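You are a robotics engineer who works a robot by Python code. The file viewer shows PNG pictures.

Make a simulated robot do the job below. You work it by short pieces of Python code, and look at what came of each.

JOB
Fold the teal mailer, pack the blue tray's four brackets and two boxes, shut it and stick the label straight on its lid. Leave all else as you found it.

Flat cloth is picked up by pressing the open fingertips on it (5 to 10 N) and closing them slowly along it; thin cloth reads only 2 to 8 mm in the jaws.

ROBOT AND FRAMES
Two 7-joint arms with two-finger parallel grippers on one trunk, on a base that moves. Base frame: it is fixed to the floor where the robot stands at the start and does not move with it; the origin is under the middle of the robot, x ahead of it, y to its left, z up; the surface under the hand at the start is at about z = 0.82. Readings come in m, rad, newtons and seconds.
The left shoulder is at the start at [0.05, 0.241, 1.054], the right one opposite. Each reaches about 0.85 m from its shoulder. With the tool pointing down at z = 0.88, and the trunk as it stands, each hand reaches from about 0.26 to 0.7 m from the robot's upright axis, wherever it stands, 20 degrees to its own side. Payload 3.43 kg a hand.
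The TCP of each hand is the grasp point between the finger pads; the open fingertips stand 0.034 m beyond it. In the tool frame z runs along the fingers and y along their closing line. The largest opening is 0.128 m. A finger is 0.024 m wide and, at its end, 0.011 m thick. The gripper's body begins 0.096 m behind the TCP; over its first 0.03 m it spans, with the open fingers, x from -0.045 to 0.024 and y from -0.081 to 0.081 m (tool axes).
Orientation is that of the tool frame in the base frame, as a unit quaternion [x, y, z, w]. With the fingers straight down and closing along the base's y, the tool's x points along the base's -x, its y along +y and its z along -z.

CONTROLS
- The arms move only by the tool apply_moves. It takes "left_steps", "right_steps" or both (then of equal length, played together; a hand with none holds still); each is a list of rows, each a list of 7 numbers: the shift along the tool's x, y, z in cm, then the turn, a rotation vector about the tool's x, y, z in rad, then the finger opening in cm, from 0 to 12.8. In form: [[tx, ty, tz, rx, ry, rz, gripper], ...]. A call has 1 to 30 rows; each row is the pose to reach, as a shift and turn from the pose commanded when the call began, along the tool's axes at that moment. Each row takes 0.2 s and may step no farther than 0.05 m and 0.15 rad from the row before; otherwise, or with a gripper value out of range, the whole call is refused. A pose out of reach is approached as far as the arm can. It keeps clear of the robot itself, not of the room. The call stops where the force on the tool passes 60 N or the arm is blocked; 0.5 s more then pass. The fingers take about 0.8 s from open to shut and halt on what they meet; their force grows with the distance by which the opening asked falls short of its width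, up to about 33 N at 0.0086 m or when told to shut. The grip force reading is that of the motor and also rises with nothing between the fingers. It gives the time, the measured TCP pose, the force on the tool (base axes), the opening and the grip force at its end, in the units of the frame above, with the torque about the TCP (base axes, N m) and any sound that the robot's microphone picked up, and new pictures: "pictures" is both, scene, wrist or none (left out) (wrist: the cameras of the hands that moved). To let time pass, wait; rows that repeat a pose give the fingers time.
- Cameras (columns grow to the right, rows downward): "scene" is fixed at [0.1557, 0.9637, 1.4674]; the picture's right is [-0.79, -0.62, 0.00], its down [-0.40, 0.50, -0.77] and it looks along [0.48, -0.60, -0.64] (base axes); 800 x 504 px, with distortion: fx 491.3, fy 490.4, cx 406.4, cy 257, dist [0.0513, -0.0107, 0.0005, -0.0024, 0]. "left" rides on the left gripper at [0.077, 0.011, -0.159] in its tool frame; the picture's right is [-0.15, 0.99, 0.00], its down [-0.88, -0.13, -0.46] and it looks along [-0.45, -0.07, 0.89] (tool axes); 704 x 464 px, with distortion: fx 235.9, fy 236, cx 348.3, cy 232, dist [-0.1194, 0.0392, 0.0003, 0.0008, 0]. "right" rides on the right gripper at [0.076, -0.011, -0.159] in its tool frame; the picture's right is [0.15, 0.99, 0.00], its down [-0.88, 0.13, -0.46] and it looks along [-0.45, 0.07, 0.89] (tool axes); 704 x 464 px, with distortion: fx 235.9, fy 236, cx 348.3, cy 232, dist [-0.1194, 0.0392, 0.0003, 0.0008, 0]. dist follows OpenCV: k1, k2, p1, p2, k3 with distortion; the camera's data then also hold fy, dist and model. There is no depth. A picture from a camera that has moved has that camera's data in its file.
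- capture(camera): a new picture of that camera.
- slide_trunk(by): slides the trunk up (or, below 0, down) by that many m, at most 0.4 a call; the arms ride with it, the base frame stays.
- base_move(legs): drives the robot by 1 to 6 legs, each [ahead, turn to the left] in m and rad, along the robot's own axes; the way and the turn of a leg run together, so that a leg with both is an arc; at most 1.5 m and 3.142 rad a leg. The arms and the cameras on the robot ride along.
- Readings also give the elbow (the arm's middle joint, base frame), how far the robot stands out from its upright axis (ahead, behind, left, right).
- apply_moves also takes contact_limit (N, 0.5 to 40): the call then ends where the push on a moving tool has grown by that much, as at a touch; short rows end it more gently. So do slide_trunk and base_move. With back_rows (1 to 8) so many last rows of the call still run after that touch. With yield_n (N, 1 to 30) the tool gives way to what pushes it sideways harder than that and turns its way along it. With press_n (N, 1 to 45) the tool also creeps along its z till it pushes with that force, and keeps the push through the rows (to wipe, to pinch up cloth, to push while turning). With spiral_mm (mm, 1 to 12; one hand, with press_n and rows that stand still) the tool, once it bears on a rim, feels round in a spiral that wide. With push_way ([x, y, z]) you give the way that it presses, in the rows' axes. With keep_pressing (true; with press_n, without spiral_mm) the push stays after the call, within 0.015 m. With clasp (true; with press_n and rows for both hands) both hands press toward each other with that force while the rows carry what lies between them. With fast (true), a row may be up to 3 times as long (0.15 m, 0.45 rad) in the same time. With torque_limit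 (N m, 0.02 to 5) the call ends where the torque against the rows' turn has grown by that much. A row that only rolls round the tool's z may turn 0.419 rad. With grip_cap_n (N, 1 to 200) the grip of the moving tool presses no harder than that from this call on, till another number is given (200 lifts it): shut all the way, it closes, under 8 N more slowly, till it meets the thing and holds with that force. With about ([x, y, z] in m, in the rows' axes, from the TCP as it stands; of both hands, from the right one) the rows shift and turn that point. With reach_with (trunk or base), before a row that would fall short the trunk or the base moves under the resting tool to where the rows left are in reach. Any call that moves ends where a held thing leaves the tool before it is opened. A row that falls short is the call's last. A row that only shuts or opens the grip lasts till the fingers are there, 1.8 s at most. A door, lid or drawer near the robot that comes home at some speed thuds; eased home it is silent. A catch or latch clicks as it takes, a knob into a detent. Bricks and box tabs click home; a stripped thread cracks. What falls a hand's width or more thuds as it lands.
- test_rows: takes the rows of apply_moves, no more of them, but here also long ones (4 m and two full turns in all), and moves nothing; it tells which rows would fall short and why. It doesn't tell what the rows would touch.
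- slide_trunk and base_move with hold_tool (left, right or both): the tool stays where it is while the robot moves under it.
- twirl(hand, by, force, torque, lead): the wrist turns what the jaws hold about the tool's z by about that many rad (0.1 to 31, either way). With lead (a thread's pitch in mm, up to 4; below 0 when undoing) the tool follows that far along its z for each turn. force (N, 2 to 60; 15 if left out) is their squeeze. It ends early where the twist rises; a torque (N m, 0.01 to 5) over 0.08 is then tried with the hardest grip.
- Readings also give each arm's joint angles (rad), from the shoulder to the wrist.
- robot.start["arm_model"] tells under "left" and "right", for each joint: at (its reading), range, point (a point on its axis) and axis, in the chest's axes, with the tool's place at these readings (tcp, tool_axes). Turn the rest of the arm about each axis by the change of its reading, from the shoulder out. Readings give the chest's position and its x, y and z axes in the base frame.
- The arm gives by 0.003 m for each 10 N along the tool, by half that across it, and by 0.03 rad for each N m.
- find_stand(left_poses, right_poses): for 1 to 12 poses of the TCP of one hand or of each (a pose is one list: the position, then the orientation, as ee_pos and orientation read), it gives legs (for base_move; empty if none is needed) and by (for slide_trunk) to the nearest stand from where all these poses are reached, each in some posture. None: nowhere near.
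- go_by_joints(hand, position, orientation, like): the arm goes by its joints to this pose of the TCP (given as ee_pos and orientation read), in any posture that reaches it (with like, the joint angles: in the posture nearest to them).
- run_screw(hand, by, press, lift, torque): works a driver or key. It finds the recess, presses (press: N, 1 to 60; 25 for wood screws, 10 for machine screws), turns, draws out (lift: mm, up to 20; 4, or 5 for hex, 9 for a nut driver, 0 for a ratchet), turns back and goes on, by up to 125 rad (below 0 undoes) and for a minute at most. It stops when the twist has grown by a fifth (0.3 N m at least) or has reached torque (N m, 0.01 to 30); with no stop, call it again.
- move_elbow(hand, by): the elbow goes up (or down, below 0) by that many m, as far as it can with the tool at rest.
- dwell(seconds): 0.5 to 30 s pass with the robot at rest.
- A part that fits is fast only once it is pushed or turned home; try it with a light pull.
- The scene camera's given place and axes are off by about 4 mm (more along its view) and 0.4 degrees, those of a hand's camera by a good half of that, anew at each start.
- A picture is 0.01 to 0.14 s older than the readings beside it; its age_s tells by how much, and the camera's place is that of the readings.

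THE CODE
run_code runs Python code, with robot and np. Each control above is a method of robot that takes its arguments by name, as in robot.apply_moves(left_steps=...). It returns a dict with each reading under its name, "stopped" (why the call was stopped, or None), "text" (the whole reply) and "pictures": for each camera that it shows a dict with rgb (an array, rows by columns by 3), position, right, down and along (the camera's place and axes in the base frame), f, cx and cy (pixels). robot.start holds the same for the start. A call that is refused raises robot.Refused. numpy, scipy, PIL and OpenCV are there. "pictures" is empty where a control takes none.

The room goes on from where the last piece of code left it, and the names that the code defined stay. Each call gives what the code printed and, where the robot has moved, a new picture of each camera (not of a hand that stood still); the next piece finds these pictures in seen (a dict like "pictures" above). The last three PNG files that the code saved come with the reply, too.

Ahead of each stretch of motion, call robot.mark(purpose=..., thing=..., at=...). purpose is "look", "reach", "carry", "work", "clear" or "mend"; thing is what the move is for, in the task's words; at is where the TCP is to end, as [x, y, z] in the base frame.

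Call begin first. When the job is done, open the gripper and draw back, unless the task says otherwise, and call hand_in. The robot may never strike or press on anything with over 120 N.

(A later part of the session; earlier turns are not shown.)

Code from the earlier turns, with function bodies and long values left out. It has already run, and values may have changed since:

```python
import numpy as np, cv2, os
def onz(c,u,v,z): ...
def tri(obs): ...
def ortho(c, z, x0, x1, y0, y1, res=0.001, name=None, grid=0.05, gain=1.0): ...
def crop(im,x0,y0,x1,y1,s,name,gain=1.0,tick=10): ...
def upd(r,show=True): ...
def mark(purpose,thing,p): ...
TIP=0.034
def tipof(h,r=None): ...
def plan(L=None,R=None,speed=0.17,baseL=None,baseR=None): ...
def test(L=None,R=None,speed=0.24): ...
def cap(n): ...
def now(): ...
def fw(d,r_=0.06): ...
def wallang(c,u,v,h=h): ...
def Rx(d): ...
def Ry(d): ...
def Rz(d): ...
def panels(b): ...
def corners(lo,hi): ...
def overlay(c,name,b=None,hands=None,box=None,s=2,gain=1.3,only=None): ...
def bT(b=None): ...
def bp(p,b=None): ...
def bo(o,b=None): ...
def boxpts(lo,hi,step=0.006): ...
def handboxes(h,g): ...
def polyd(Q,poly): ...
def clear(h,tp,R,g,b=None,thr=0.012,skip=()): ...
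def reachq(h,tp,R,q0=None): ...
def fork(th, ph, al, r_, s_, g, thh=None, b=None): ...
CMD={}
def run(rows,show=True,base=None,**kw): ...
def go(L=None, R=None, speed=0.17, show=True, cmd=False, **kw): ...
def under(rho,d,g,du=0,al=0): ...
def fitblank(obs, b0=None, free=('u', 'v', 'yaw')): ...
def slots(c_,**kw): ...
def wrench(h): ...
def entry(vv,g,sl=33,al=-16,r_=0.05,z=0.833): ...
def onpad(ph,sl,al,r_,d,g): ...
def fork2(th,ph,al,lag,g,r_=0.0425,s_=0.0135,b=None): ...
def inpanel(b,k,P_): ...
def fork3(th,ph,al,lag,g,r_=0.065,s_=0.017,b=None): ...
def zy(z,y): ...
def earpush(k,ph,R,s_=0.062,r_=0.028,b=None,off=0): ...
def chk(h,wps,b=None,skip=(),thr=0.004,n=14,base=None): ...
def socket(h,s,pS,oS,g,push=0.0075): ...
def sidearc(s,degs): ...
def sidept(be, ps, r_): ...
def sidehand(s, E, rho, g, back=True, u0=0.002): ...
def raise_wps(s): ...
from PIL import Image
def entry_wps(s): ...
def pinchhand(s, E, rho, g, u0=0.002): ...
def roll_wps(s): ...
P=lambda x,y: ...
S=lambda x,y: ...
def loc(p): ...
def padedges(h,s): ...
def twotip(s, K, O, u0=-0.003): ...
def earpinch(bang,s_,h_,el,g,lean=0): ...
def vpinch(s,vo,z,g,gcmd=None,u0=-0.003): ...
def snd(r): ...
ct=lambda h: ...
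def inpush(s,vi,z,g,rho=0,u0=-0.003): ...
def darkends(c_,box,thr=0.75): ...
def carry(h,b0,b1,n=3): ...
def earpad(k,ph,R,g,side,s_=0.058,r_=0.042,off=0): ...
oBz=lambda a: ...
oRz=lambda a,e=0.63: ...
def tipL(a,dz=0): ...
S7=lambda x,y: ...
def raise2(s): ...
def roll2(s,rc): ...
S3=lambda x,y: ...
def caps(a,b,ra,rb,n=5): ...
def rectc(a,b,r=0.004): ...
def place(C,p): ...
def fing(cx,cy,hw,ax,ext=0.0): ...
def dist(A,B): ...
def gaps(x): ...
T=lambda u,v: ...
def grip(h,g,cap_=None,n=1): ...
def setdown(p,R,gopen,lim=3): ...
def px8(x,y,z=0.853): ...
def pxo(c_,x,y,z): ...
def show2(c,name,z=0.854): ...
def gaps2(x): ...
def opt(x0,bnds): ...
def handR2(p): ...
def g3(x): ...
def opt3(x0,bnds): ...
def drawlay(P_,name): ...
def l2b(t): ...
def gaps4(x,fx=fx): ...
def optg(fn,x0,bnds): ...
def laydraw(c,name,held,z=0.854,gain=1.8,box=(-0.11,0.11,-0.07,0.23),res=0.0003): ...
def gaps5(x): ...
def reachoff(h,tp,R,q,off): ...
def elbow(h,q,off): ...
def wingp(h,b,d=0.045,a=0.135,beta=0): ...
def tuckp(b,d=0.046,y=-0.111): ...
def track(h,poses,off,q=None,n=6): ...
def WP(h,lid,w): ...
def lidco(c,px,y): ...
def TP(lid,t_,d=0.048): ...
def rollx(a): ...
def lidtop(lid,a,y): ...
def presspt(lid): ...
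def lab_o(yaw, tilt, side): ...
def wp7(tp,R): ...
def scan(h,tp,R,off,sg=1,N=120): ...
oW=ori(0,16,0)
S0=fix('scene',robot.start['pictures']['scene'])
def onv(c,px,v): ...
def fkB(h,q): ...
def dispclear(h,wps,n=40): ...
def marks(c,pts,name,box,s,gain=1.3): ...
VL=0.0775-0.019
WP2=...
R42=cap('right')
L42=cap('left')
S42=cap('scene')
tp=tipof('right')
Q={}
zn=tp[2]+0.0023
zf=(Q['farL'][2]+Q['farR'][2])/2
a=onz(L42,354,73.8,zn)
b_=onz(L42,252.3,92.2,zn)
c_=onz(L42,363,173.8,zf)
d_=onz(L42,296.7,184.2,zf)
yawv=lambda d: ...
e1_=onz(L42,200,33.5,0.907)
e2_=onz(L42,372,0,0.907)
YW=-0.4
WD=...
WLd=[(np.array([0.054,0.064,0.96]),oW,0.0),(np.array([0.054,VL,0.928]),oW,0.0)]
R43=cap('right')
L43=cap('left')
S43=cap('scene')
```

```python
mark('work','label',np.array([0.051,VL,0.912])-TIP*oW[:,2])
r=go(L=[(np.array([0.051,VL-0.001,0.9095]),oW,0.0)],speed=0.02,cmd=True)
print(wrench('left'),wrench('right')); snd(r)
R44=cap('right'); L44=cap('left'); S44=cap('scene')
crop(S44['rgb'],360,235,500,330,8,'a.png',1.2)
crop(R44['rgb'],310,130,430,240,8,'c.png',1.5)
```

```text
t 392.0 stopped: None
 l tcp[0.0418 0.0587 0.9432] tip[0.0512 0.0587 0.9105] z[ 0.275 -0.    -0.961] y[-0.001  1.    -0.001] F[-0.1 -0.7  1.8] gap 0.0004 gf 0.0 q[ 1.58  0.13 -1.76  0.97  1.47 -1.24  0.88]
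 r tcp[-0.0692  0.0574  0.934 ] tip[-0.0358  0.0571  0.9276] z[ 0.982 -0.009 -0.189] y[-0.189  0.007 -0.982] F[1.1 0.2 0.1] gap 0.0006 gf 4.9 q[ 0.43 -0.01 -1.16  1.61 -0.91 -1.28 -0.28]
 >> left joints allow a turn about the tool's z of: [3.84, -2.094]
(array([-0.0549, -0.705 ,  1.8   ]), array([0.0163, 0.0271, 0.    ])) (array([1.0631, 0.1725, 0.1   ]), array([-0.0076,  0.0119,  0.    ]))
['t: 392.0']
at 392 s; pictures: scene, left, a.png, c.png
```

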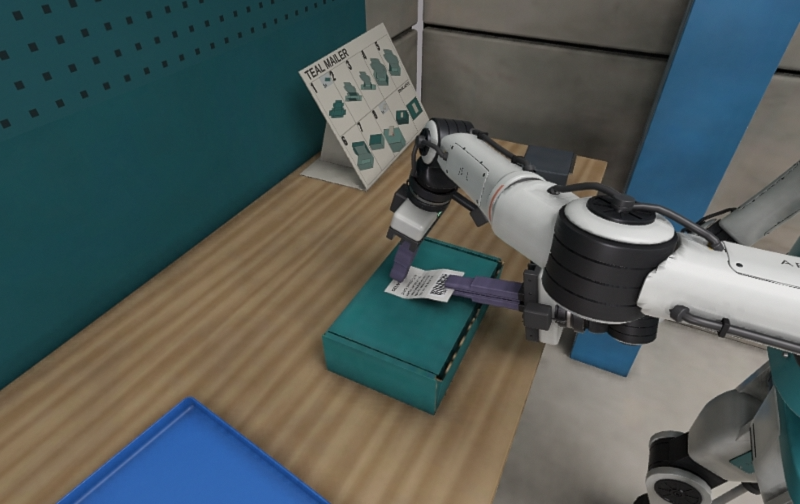

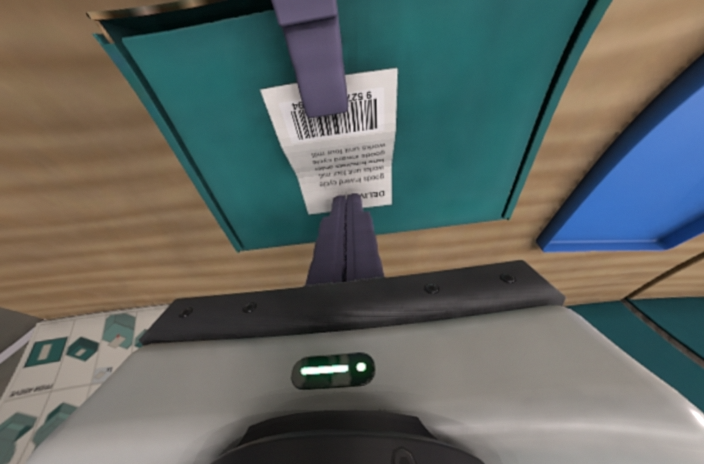

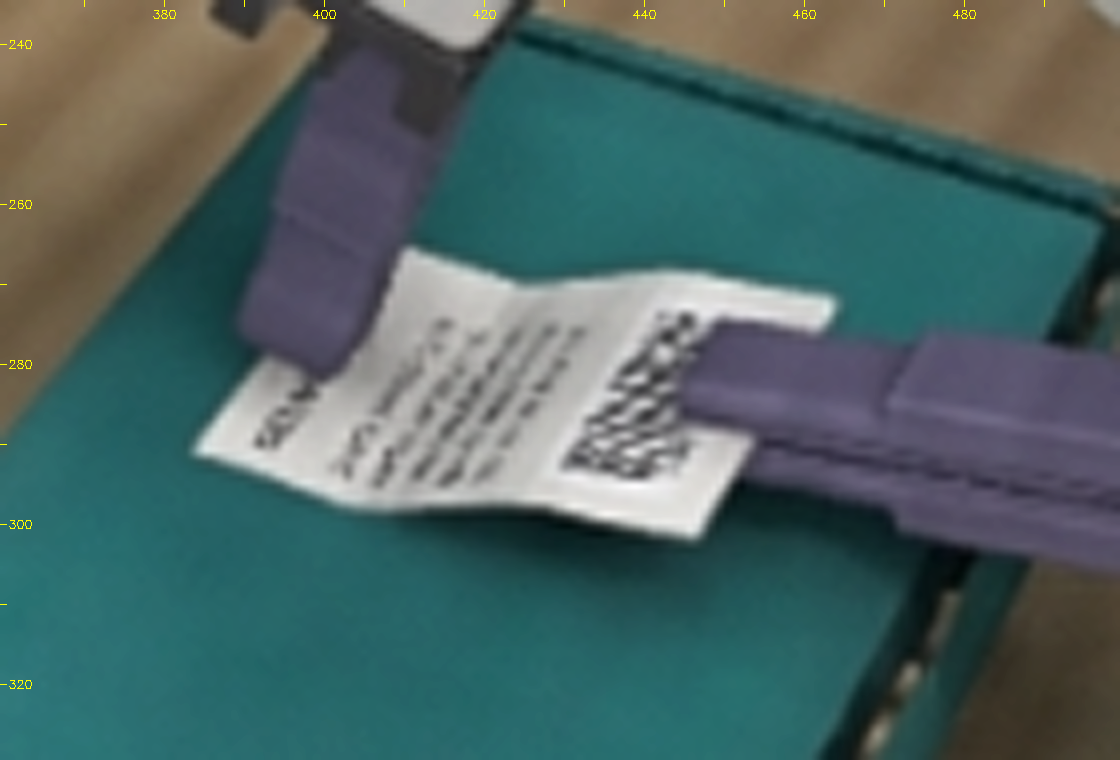

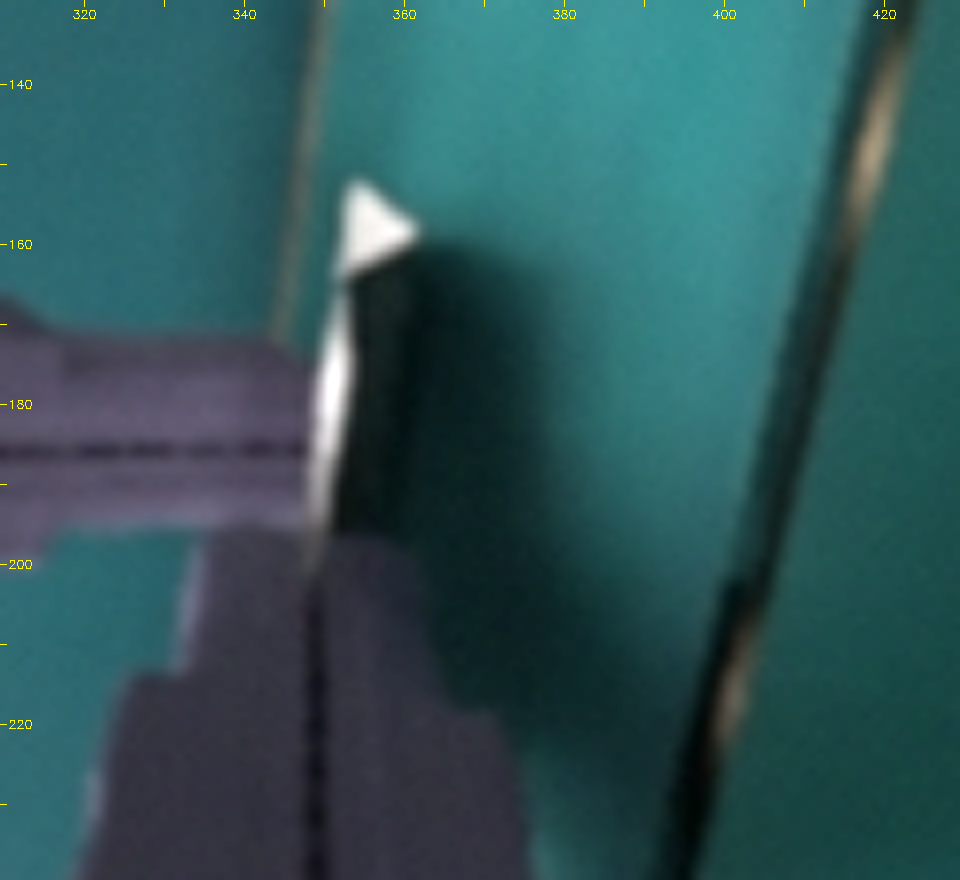

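```python
p0,R0=ct('right')
r=go(L=[(np.array([0.051,VL-0.001,0.9068]),oW,0.0)],R=[(p0+[0,0,0.0002],R0,0.009)],speed=0.02,cmd=True)
print(wrench('left'),wrench('right')); snd(r)
mark('clear','label',p0-(0.07+TIP)*R0[:,2])
r=go(R=[(p0-0.012*R0[:,2]+[0,0,-0.0015],R0,0.009),(p0+[-0.03,0,0.002],R0,0.009),(p0+[-0.075,-0.012,0.014],R0,0.009)],speed=0.05,cmd=True)
print(wrench('left'),wrench('right')); snd(r)
R45=cap('right'); L45=cap('left'); S45=cap('scene')
crop(S45['rgb'],360,235,500,330,8,'a.png',1.2)
ortho(L45,0.9075,-0.11,0.12,-0.08,0.24,0.0003,'b.png',0.02,1.2)
crop(R45['rgb'],310,130,430,260,7,'c.png',1.5)
```

```text
t 392.8 stopped: None
 l tcp[0.0422 0.06   0.942 ] tip[0.0517 0.06   0.9093] z[ 0.279 -0.    -0.96 ] y[-0.003  1.    -0.001] F[-0.8  1.4  6. ] gap 0.0004 gf 0.1 q[ 1.58  0.13 -1.76  0.96  1.47 -1.24  0.88]
 r tcp[-0.0705  0.0584  0.9347] tip[-0.0372  0.0581  0.9281] z[ 0.981 -0.007 -0.193] y[-0.193  0.001 -0.981] F[ 0.1 -0.4 -0.9] gap 0.0088 gf 0.1 q[ 0.43 -0.01 -1.16  1.62 -0.9  -1.29 -0.3 ]
 >> left joints allow a turn about the tool's z of: [3.84, -2.094] | right joints allow a turn about the tool's z of: [0.873, -3.84]
(array([-0.8121,  1.4108,  6.    ]), array([ 0.0207,  0.0466, -0.06  ])) (array([ 0.108, -0.434, -0.9  ]), array([ 0.0163,  0.0271, -0.03  ]))
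['t: 392.8']
t 395.0 stopped: None
 l tcp[0.0422 0.06   0.942 ] tip[0.0517 0.06   0.9093] z[ 0.279 -0.    -0.96 ] y[-0.003  1.    -0.001] F[-0.7  0.1  5.3] gap 0.0004 gf 0.1 q[ 1.58  0.13 -1.76  0.96  1.47 -1.24  0.88]
 r tcp[-0.146   0.0456  0.9477] tip[-0.1127  0.0454  0.9411] z[ 0.981 -0.006 -0.194] y[-0.194  0.    -0.981] F[ 0.5 -0.3 -1. ] gap 0.0088 gf 0.1 q[ 0.3   0.04 -1.25  1.86 -1.   -1.43 -0.37]
 >> right joints allow a turn about the tool's z of: [0.349, -3.84]
(array([-0.705 ,  0.0549,  5.3   ]), array([ 0.0239,  0.0152, -0.01  ])) (array([ 0.542 , -0.3259, -1.    ]), array([0.0022, 0.0098, 0.02  ]))
['t: 395.0']
at 395 s; pictures: scene, right, a.png, b.png, c.png
```

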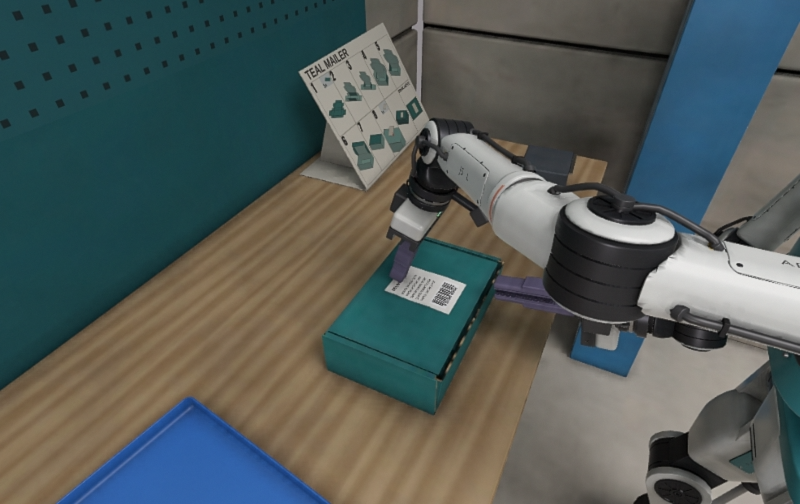

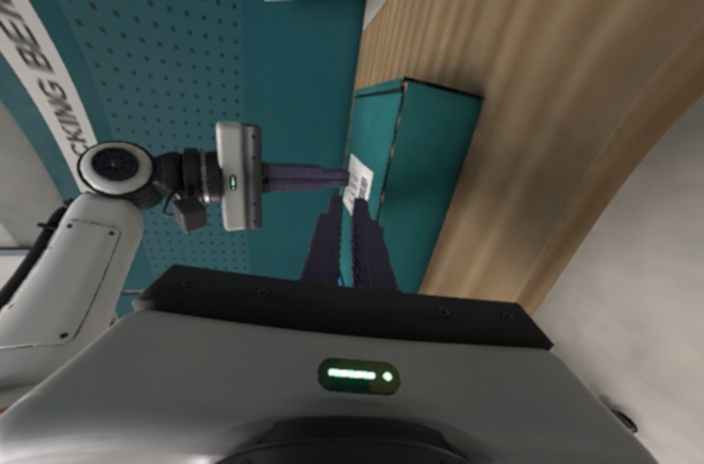

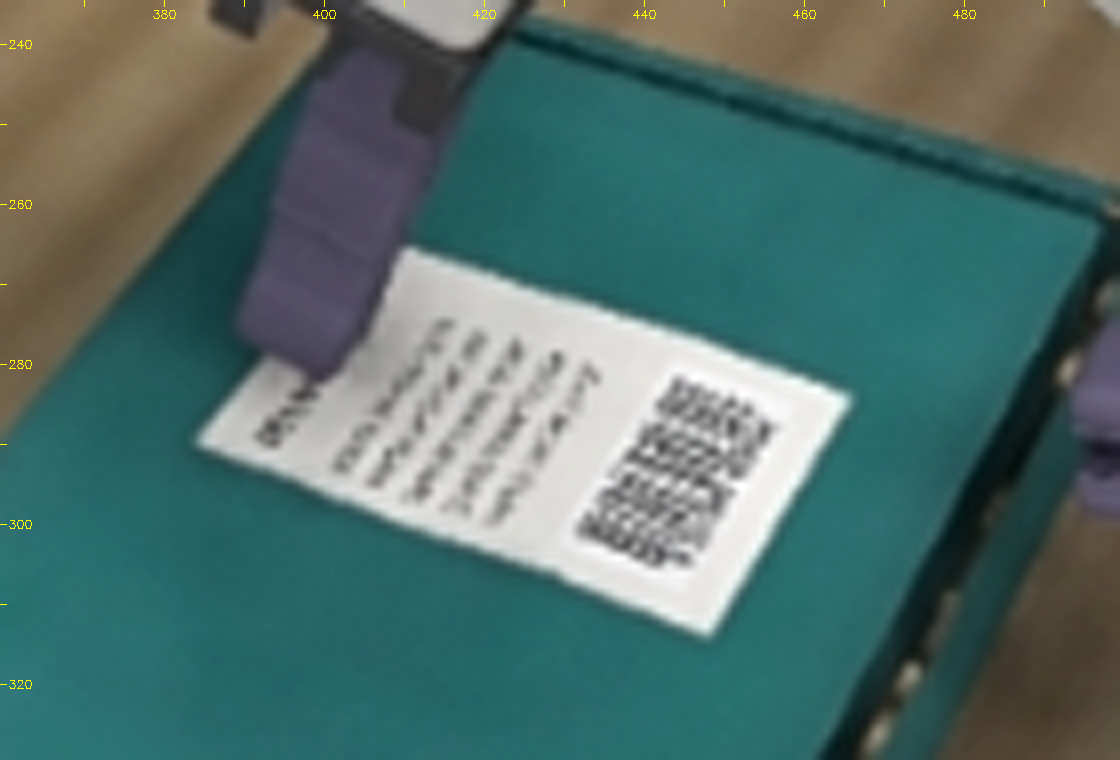

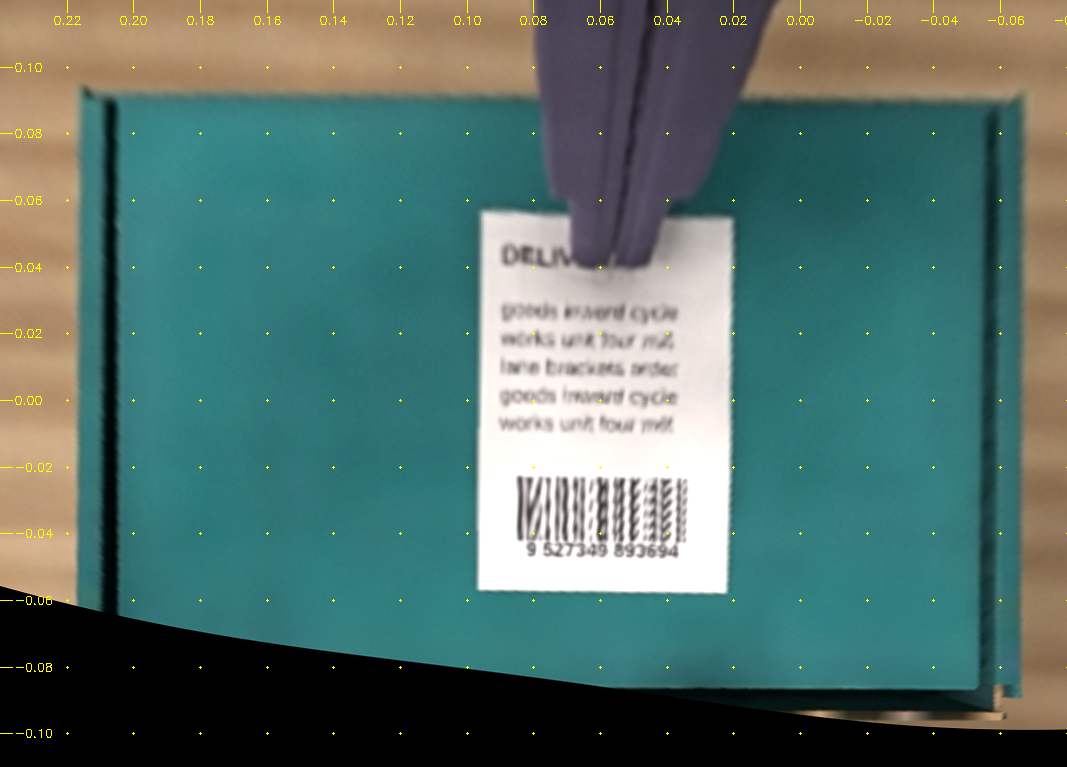

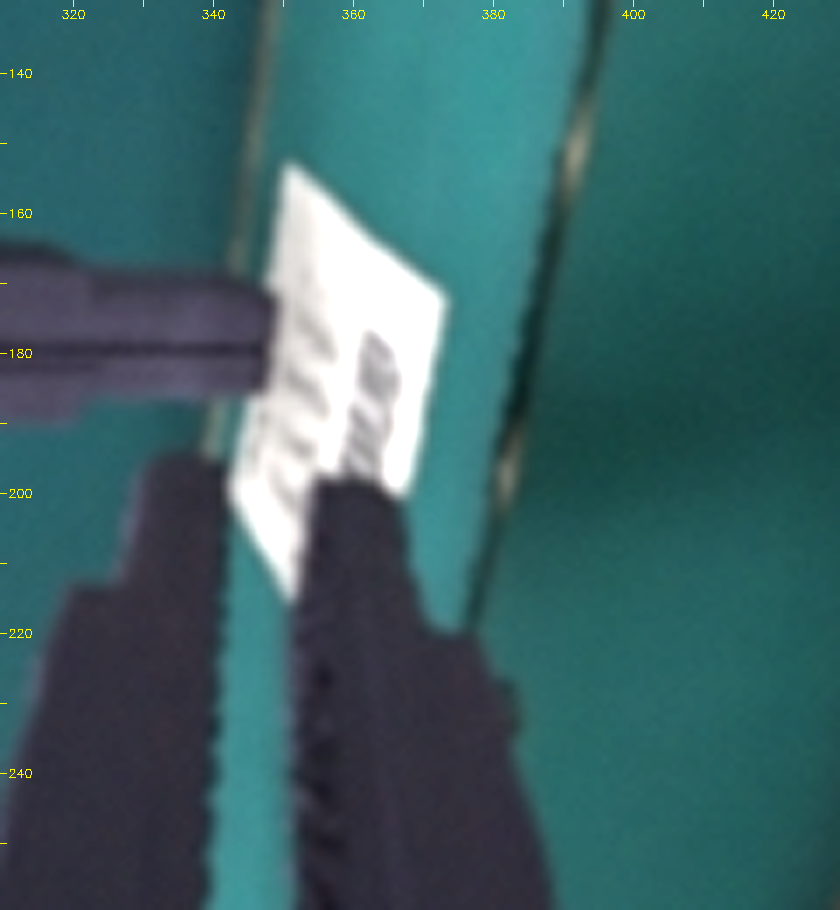

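```python
p0,R0=ct('right')
WRo=[(p0+[-0.02,-0.06,0.012],lab_o(3,14,-1),0.02),(np.array([-0.14,-0.20,0.99]),lab_o(12,22,-1),0.04)]
WLw=[(np.array([0.0105,VL,0.9072]),oW,0.0)]
test(L=WLw,R=WRo)
mark('work','label',np.array([-0.038,VL,0.909])-TIP*oW[:,2])
r=go(L=WLw,R=WRo,speed=0.15,cmd=True)
print(wrench('left')); snd(r)
L46=cap('left')
ortho(L46,0.9075,-0.13,0.12,-0.08,0.24,0.0003,'b.png',0.02,1.2)
```

```text
right hand would fall short: row 5, 6, 7 (row 5: joint 4 at its end (1 is at the shoulder); short by 0.011 m and 0.017 rad; the last pose is in reach with the trunk moved by -0.3 m; with reach_with the robot looks for a place from which the rows are in reach)
t 396.9 stopped: None
 l tcp[0.0115 0.0584 0.9405] tip[0.021  0.0584 0.9078] z[ 0.279 -0.    -0.96 ] y[-0.003  1.    -0.001] F[3.2 0.  6.6] gap 0.0004 gf 0.0 q[ 1.62  0.2  -1.8   1.18  1.45 -1.23  1.02]
 r tcp[-0.1711 -0.1305  0.9856] tip[-0.1392 -0.1258  0.9747] z[ 0.937  0.138 -0.322] y[-0.318 -0.052 -0.947] F[0.5 0.1 0.5] gap 0.0351 gf 0.0 q[ 0.23  0.75 -0.99  2.51 -0.48 -1.3  -0.46]
 >> right hand out of reach, approached as far as the arm can: row 7 (row 7: joint 4 at its end (1 is at the shoulder); short by 0.014 m and 0.017 rad) | left joints allow a turn about the tool's z of: [4.014, -1.92] | right joints allow a turn about the tool's z of: [2.618, -3.665]
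(array([3.178 , 0.0078, 6.6   ]), array([-0.0275, -0.3525, -0.02  ]))
['t: 396.9', 'right hand out of reach, approached as far as the arm can: row 7 (row 7: joint 4 at its end (1 is at the shoulder); short by 0.014 m and 0.017 rad)']
at 397 s; pictures: scene, right, left, b.png
```

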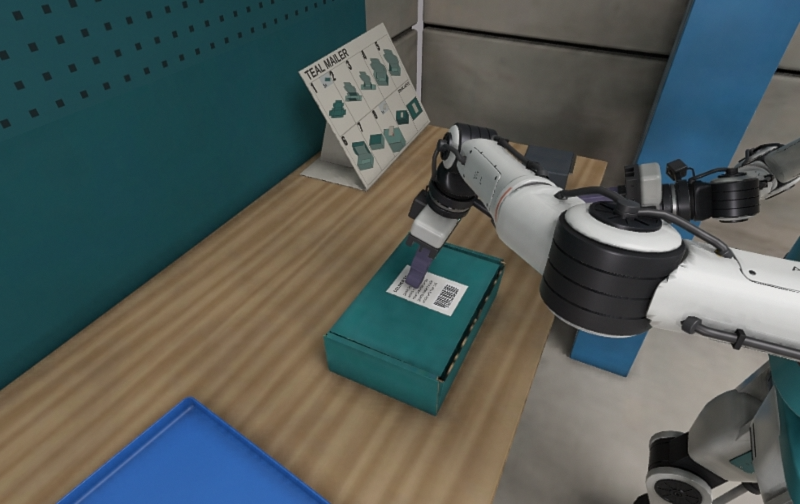

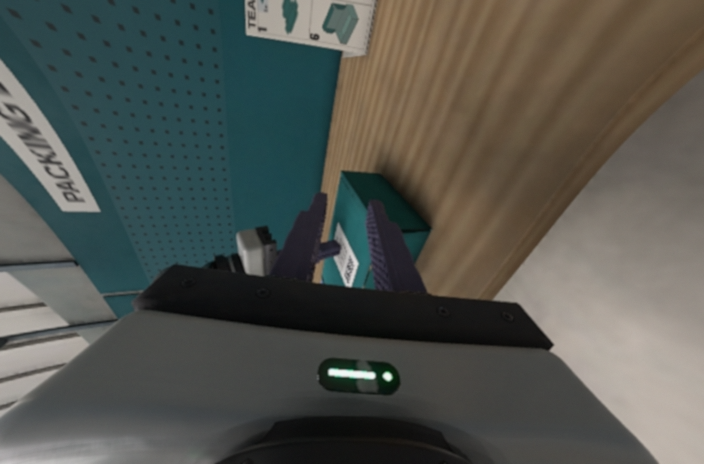

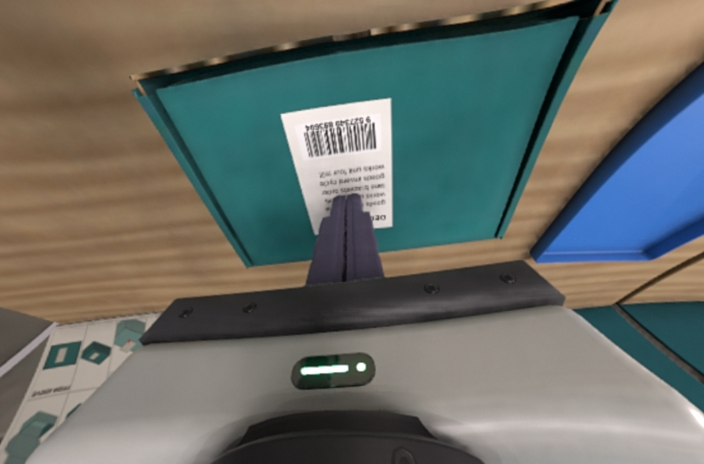

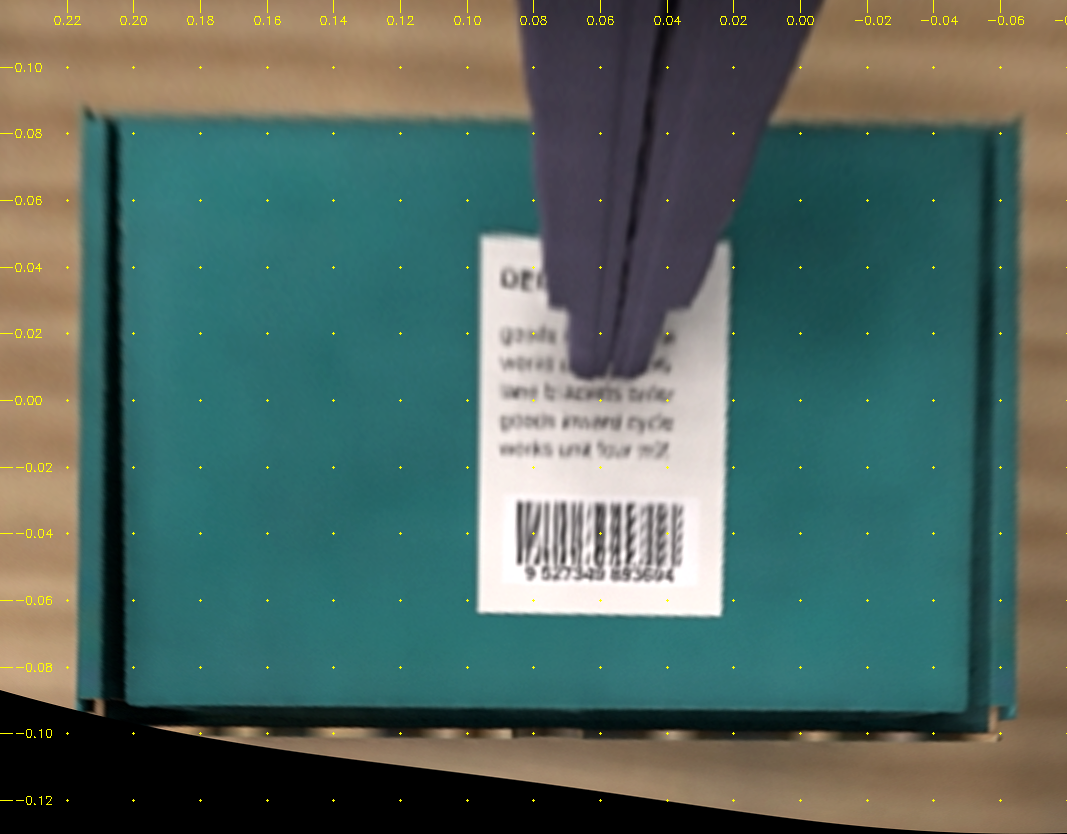

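```python
CMD['left']=None; CMD['right']=None
r=go(L=[(np.array([0.018,VL,0.9125]),oW,0.0),(np.array([0.006,VL,0.9115]),oW,0.0),(np.array([0.003,VL,0.9045]),oW,0.0)],speed=0.04)
print(wrench('left')); snd(r)
r=go(L=[(np.array([0.001,VL,0.9115]),oW,0.0),(np.array([-0.03,VL,0.911]),oW,0.0),(np.array([-0.035,VL,0.9028]),oW,0.0)],speed=0.05,cmd=True)
print(wrench('left')); snd(r)
L47=cap('left'); S47=cap('scene')
ortho(L47,0.9045,-0.13,0.12,-0.08,0.24,0.0003,'b.png',0.02,1.2)
crop(S47['rgb'],300,210,520,430,4.5,'a.png',1.4)
```

```text
t 398.1 stopped: None
 l tcp[-0.0059  0.0581  0.9407] tip[0.0035 0.0581 0.908 ] z[ 0.279 -0.    -0.96 ] y[-0.003  1.    -0.001] F[-1.4  1.6  5.8] gap 0.0004 gf 0.1 q[ 1.62  0.24 -1.8   1.28  1.43 -1.23  1.09]
 r tcp[-0.1715 -0.1304  0.9859] tip[-0.1396 -0.1258  0.975 ] z[ 0.937  0.135 -0.321] y[-0.317 -0.05  -0.947] F[-0.2  0.7  0.5] gap 0.0351 gf 0.0 q[ 0.23  0.75 -0.99  2.51 -0.48 -1.3  -0.46]
 >> left joints allow a turn about the tool's z of: [4.014, -1.92]
(array([-1.3759,  1.6392,  5.8   ]), array([0.0336, 0.013 , 0.    ]))
['t: 398.1']
t 399.5 stopped: None
 l tcp[-0.0424  0.06    0.9395] tip[-0.0327  0.0599  0.9069] z[ 0.285 -0.001 -0.959] y[-0.003  1.    -0.002] F[2.8 1.2 9. ] gap 0.0004 gf 0.1 q[ 1.64  0.3  -1.83  1.48  1.39 -1.24  1.23]
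 r tcp[-0.1713 -0.1304  0.9856] tip[-0.1394 -0.1258  0.9747] z[ 0.937  0.135 -0.321] y[-0.317 -0.05  -0.947] F[ 0.2  0.3 -0.3] gap 0.0351 gf 0.0 q[ 0.23  0.75 -0.99  2.5  -0.49 -1.3  -0.46]
 >> left joints allow a turn about the tool's z of: [4.189, -1.745]
(array([2.8321, 1.2121, 9.    ]), array([ 0.0292, -0.0987,  0.02  ]))
['t: 399.5']
at 400 s; pictures: scene, left, b.png, a.png
```

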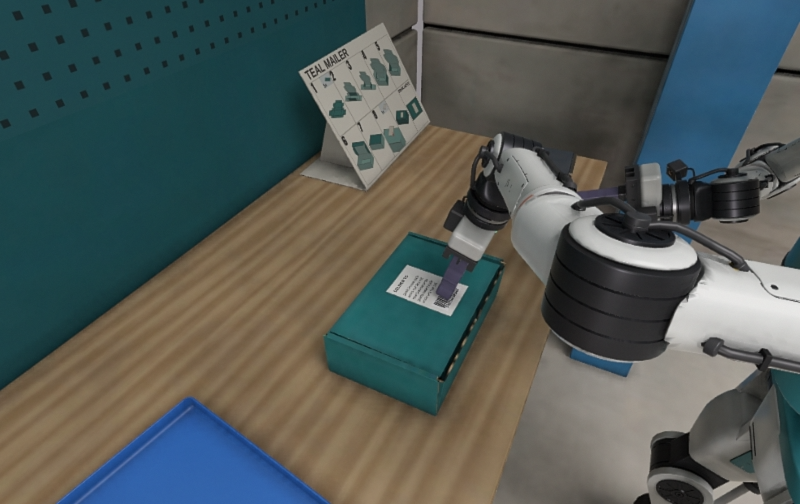

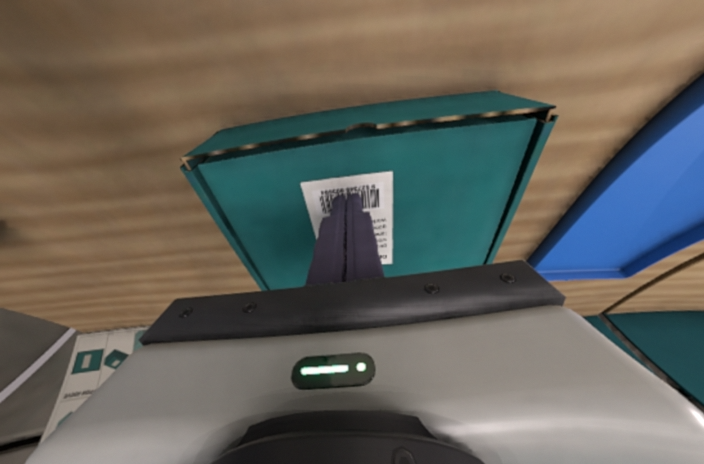

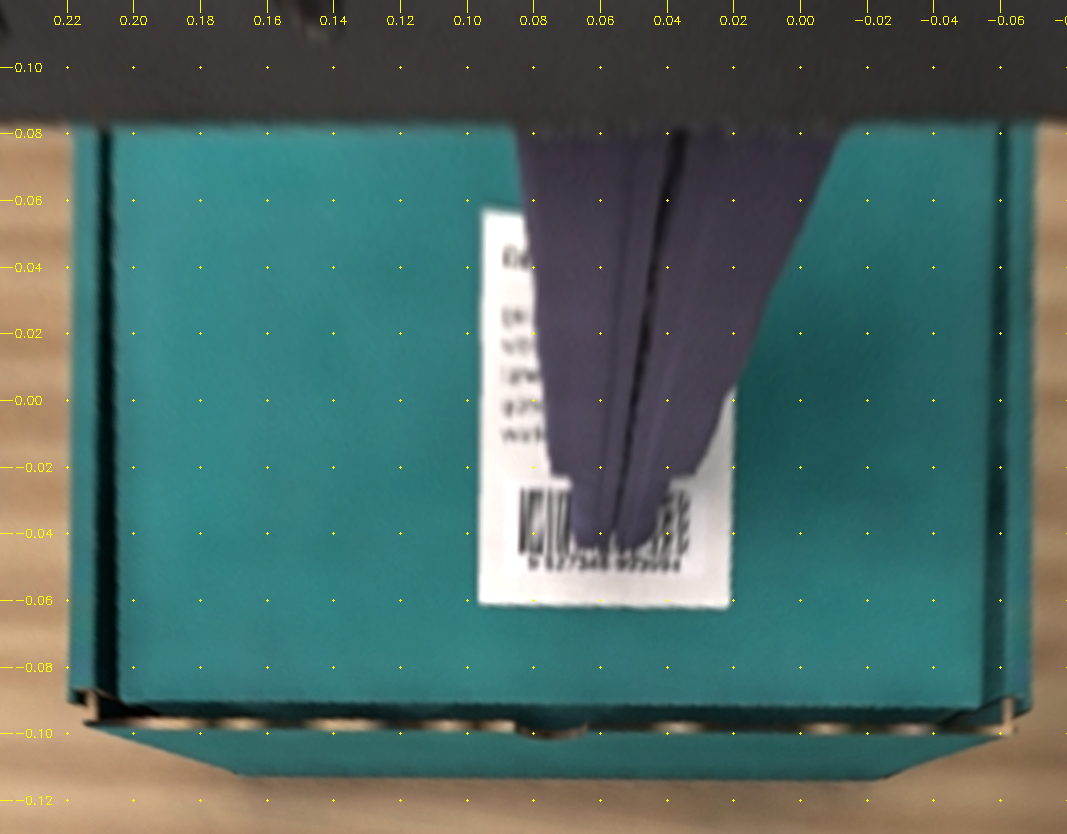

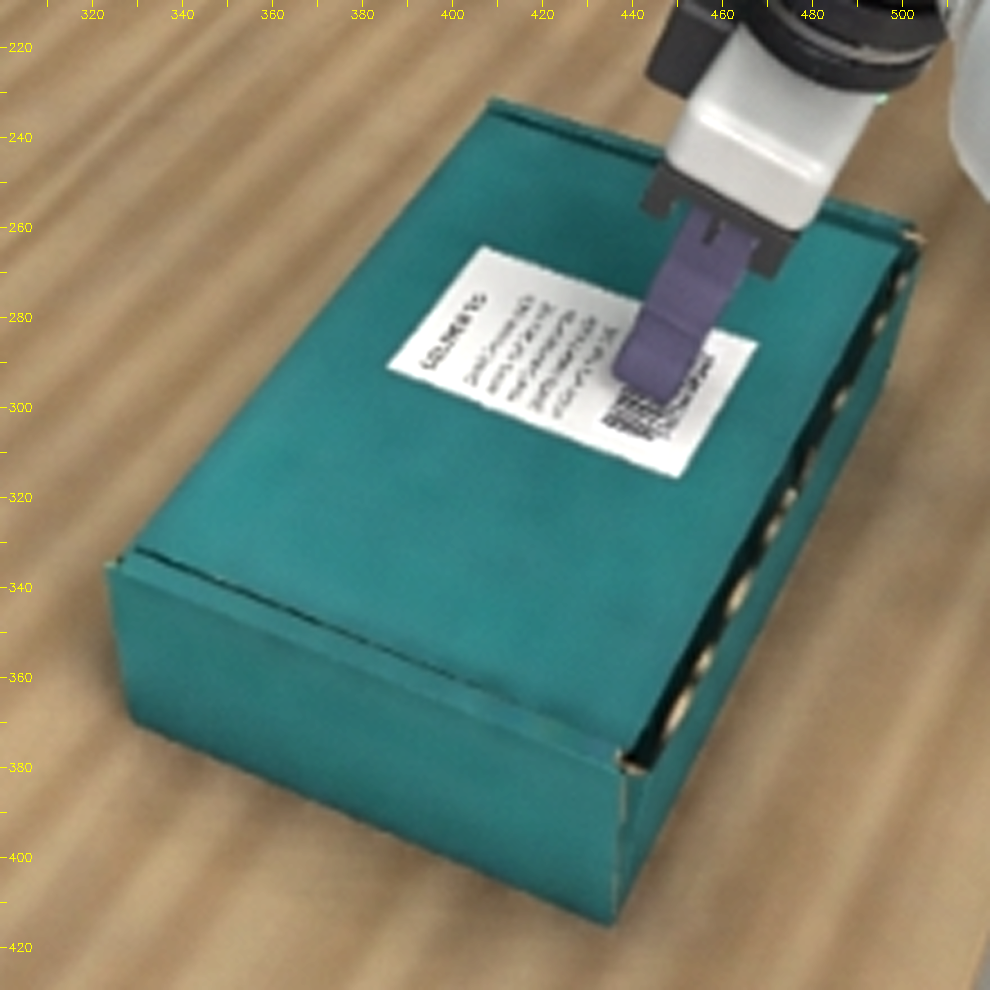

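```python
p0=ct('left')[0]
WE=[(p0+[0,0,0.03],oW,0.0),(np.array([-0.045,0.11,1.0]),oW,0.03),(np.array([-0.06,0.18,1.06]),oW,0.06)]
rows=plan(L=WE)[1]['left']; t_=robot.test_rows(left_steps=rows)['text']; print(t_)
if 'every row' in t_:
    mark('clear','label',WE[-1][0]-TIP*oW[:,2])
    r=go(L=WE,speed=0.2,cmd=True)
L48=cap('left'); S48=cap('scene'); R48=cap('right')
ortho(L48,0.906,-0.13,0.12,-0.08,0.24,0.0003,'b.png',0.02,1.2)
crop(S48['rgb'],300,210,520,430,4.5,'a.png',1.4)
crop(R48['rgb'],300,150,450,300,7,'c.png',1.5)
```

```text
every row is in reach
t 401.4 stopped: None
 l tcp[-0.0681  0.1808  1.0928] tip[-0.0587  0.1808  1.0601] z[ 0.275  0.001 -0.961] y[0.001 1.    0.002] F[-1.   0.6 -1. ] gap 0.06 gf 0.1 q[ 1.92  0.68 -1.7   1.7   1.62 -1.48  1.01]
 r tcp[-0.1709 -0.1305  0.9854] tip[-0.139  -0.1259  0.9745] z[ 0.937  0.135 -0.321] y[-0.317 -0.05  -0.947] F[ 1.2  0.2 -0.7] gap 0.0351 gf 0.0 q[ 0.23  0.75 -0.99  2.51 -0.48 -1.31 -0.46]
 >> left joints allow a turn about the tool's z of: [4.014, -1.92]
at 401 s; pictures: scene, left, b.png, a.png, c.png
```

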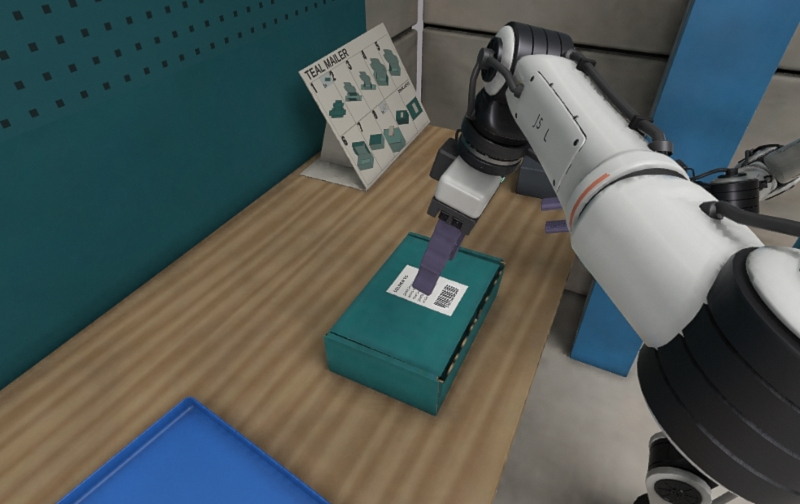

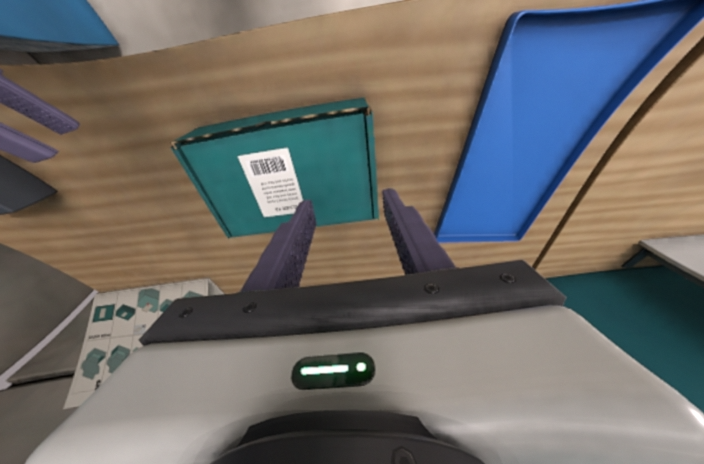

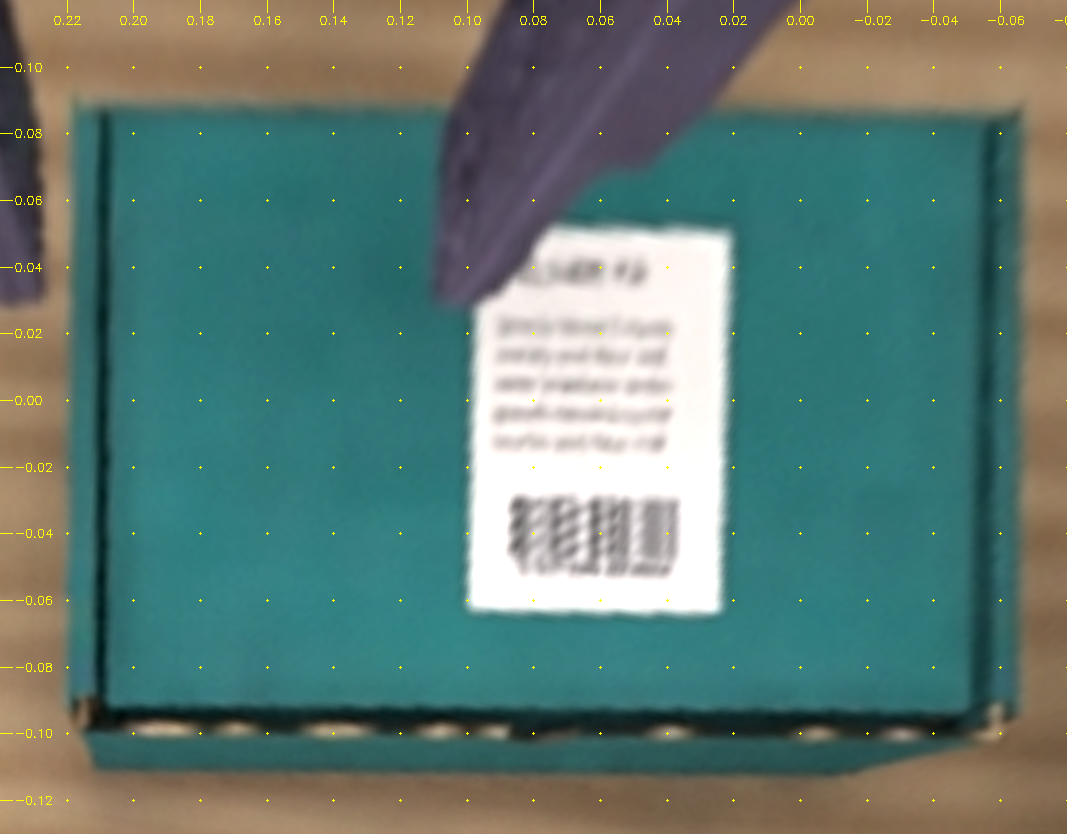

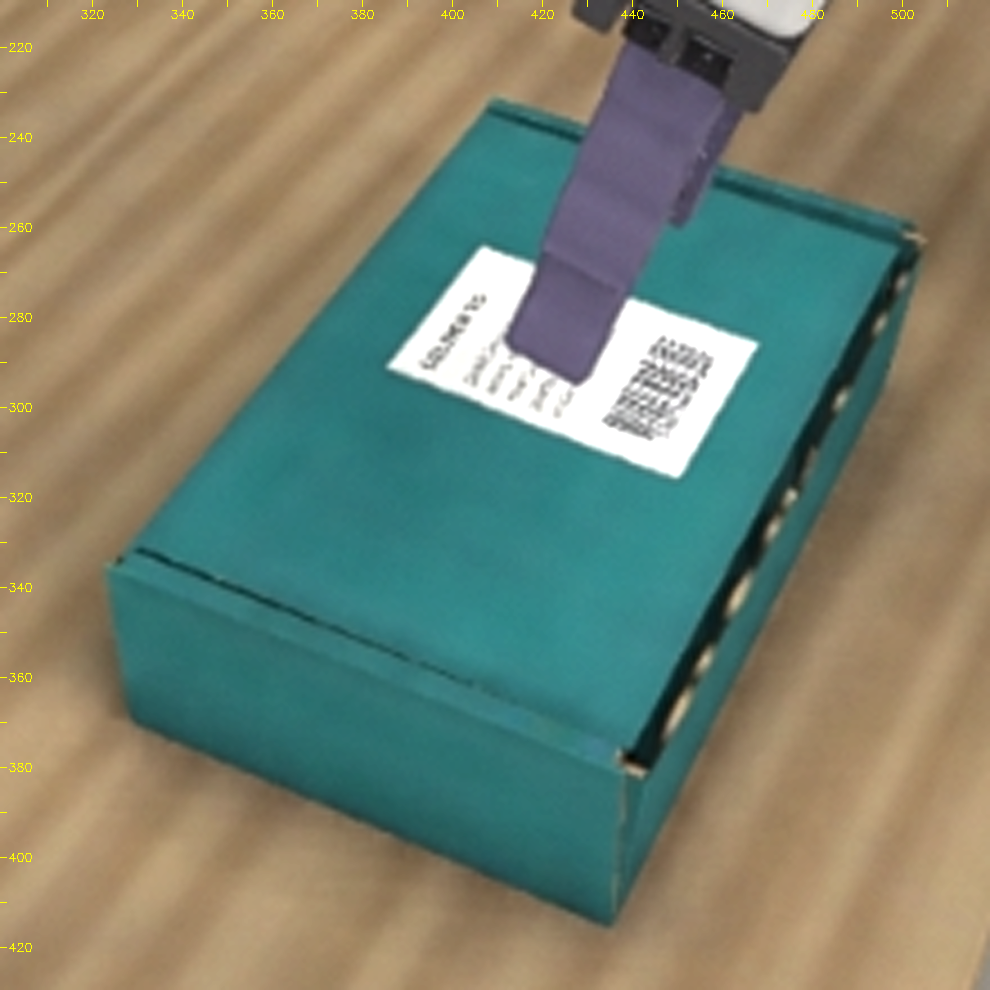

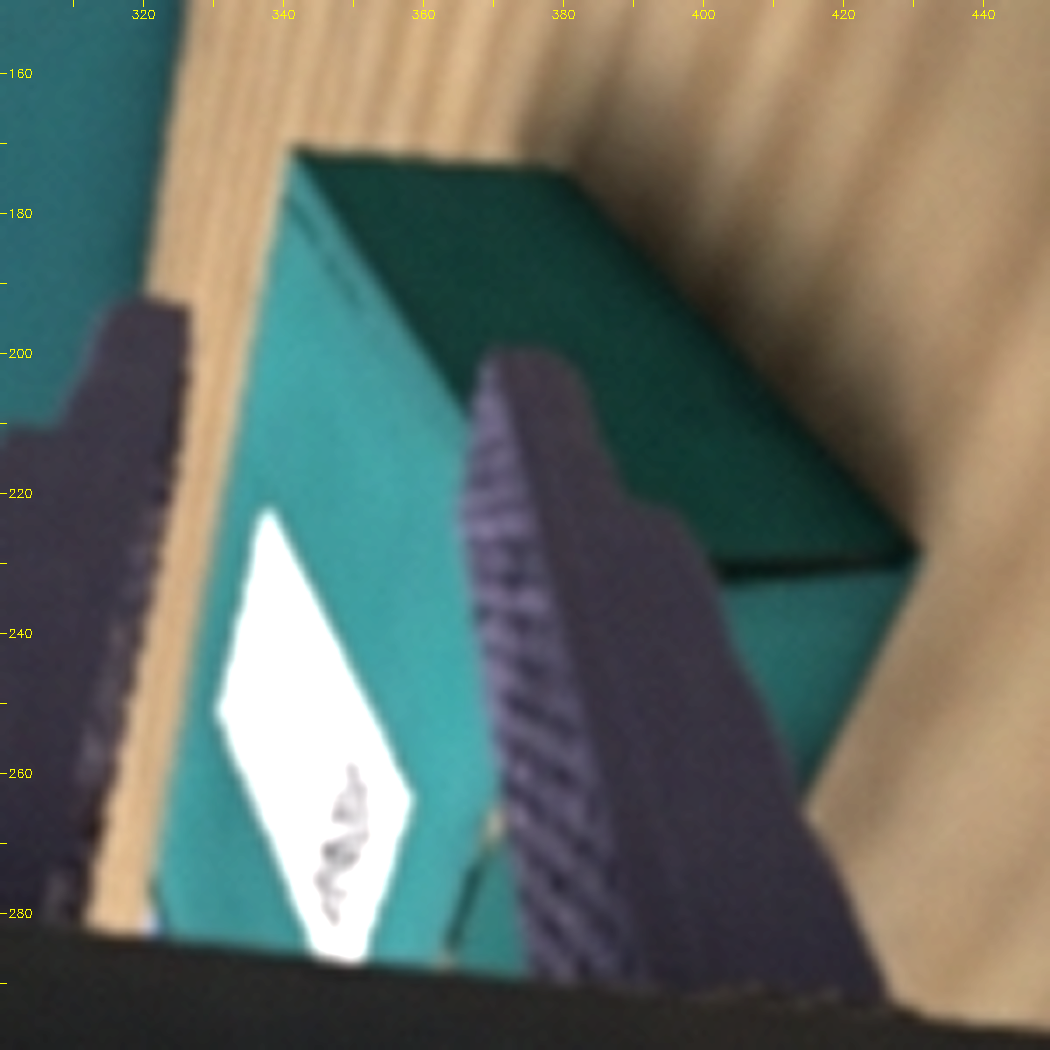

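```python
r=upd(robot.dwell(seconds=4),False); snd(r)
S49=cap('scene')
print('change in box area',np.abs(S49['rgb'][220:425,315:515].astype(float)-S48['rgb'][220:425,315:515]).mean())
Image.fromarray(np.vstack([S0['rgb'],S49['rgb']])).save('a.png')
crop(S49['rgb'],290,5,450,200,6,'b.png',1.3)
```

```text
['t: 405.4']
change in box area 1.3045040650406503
at 405 s; pictures: scene, a.png, b.png
```

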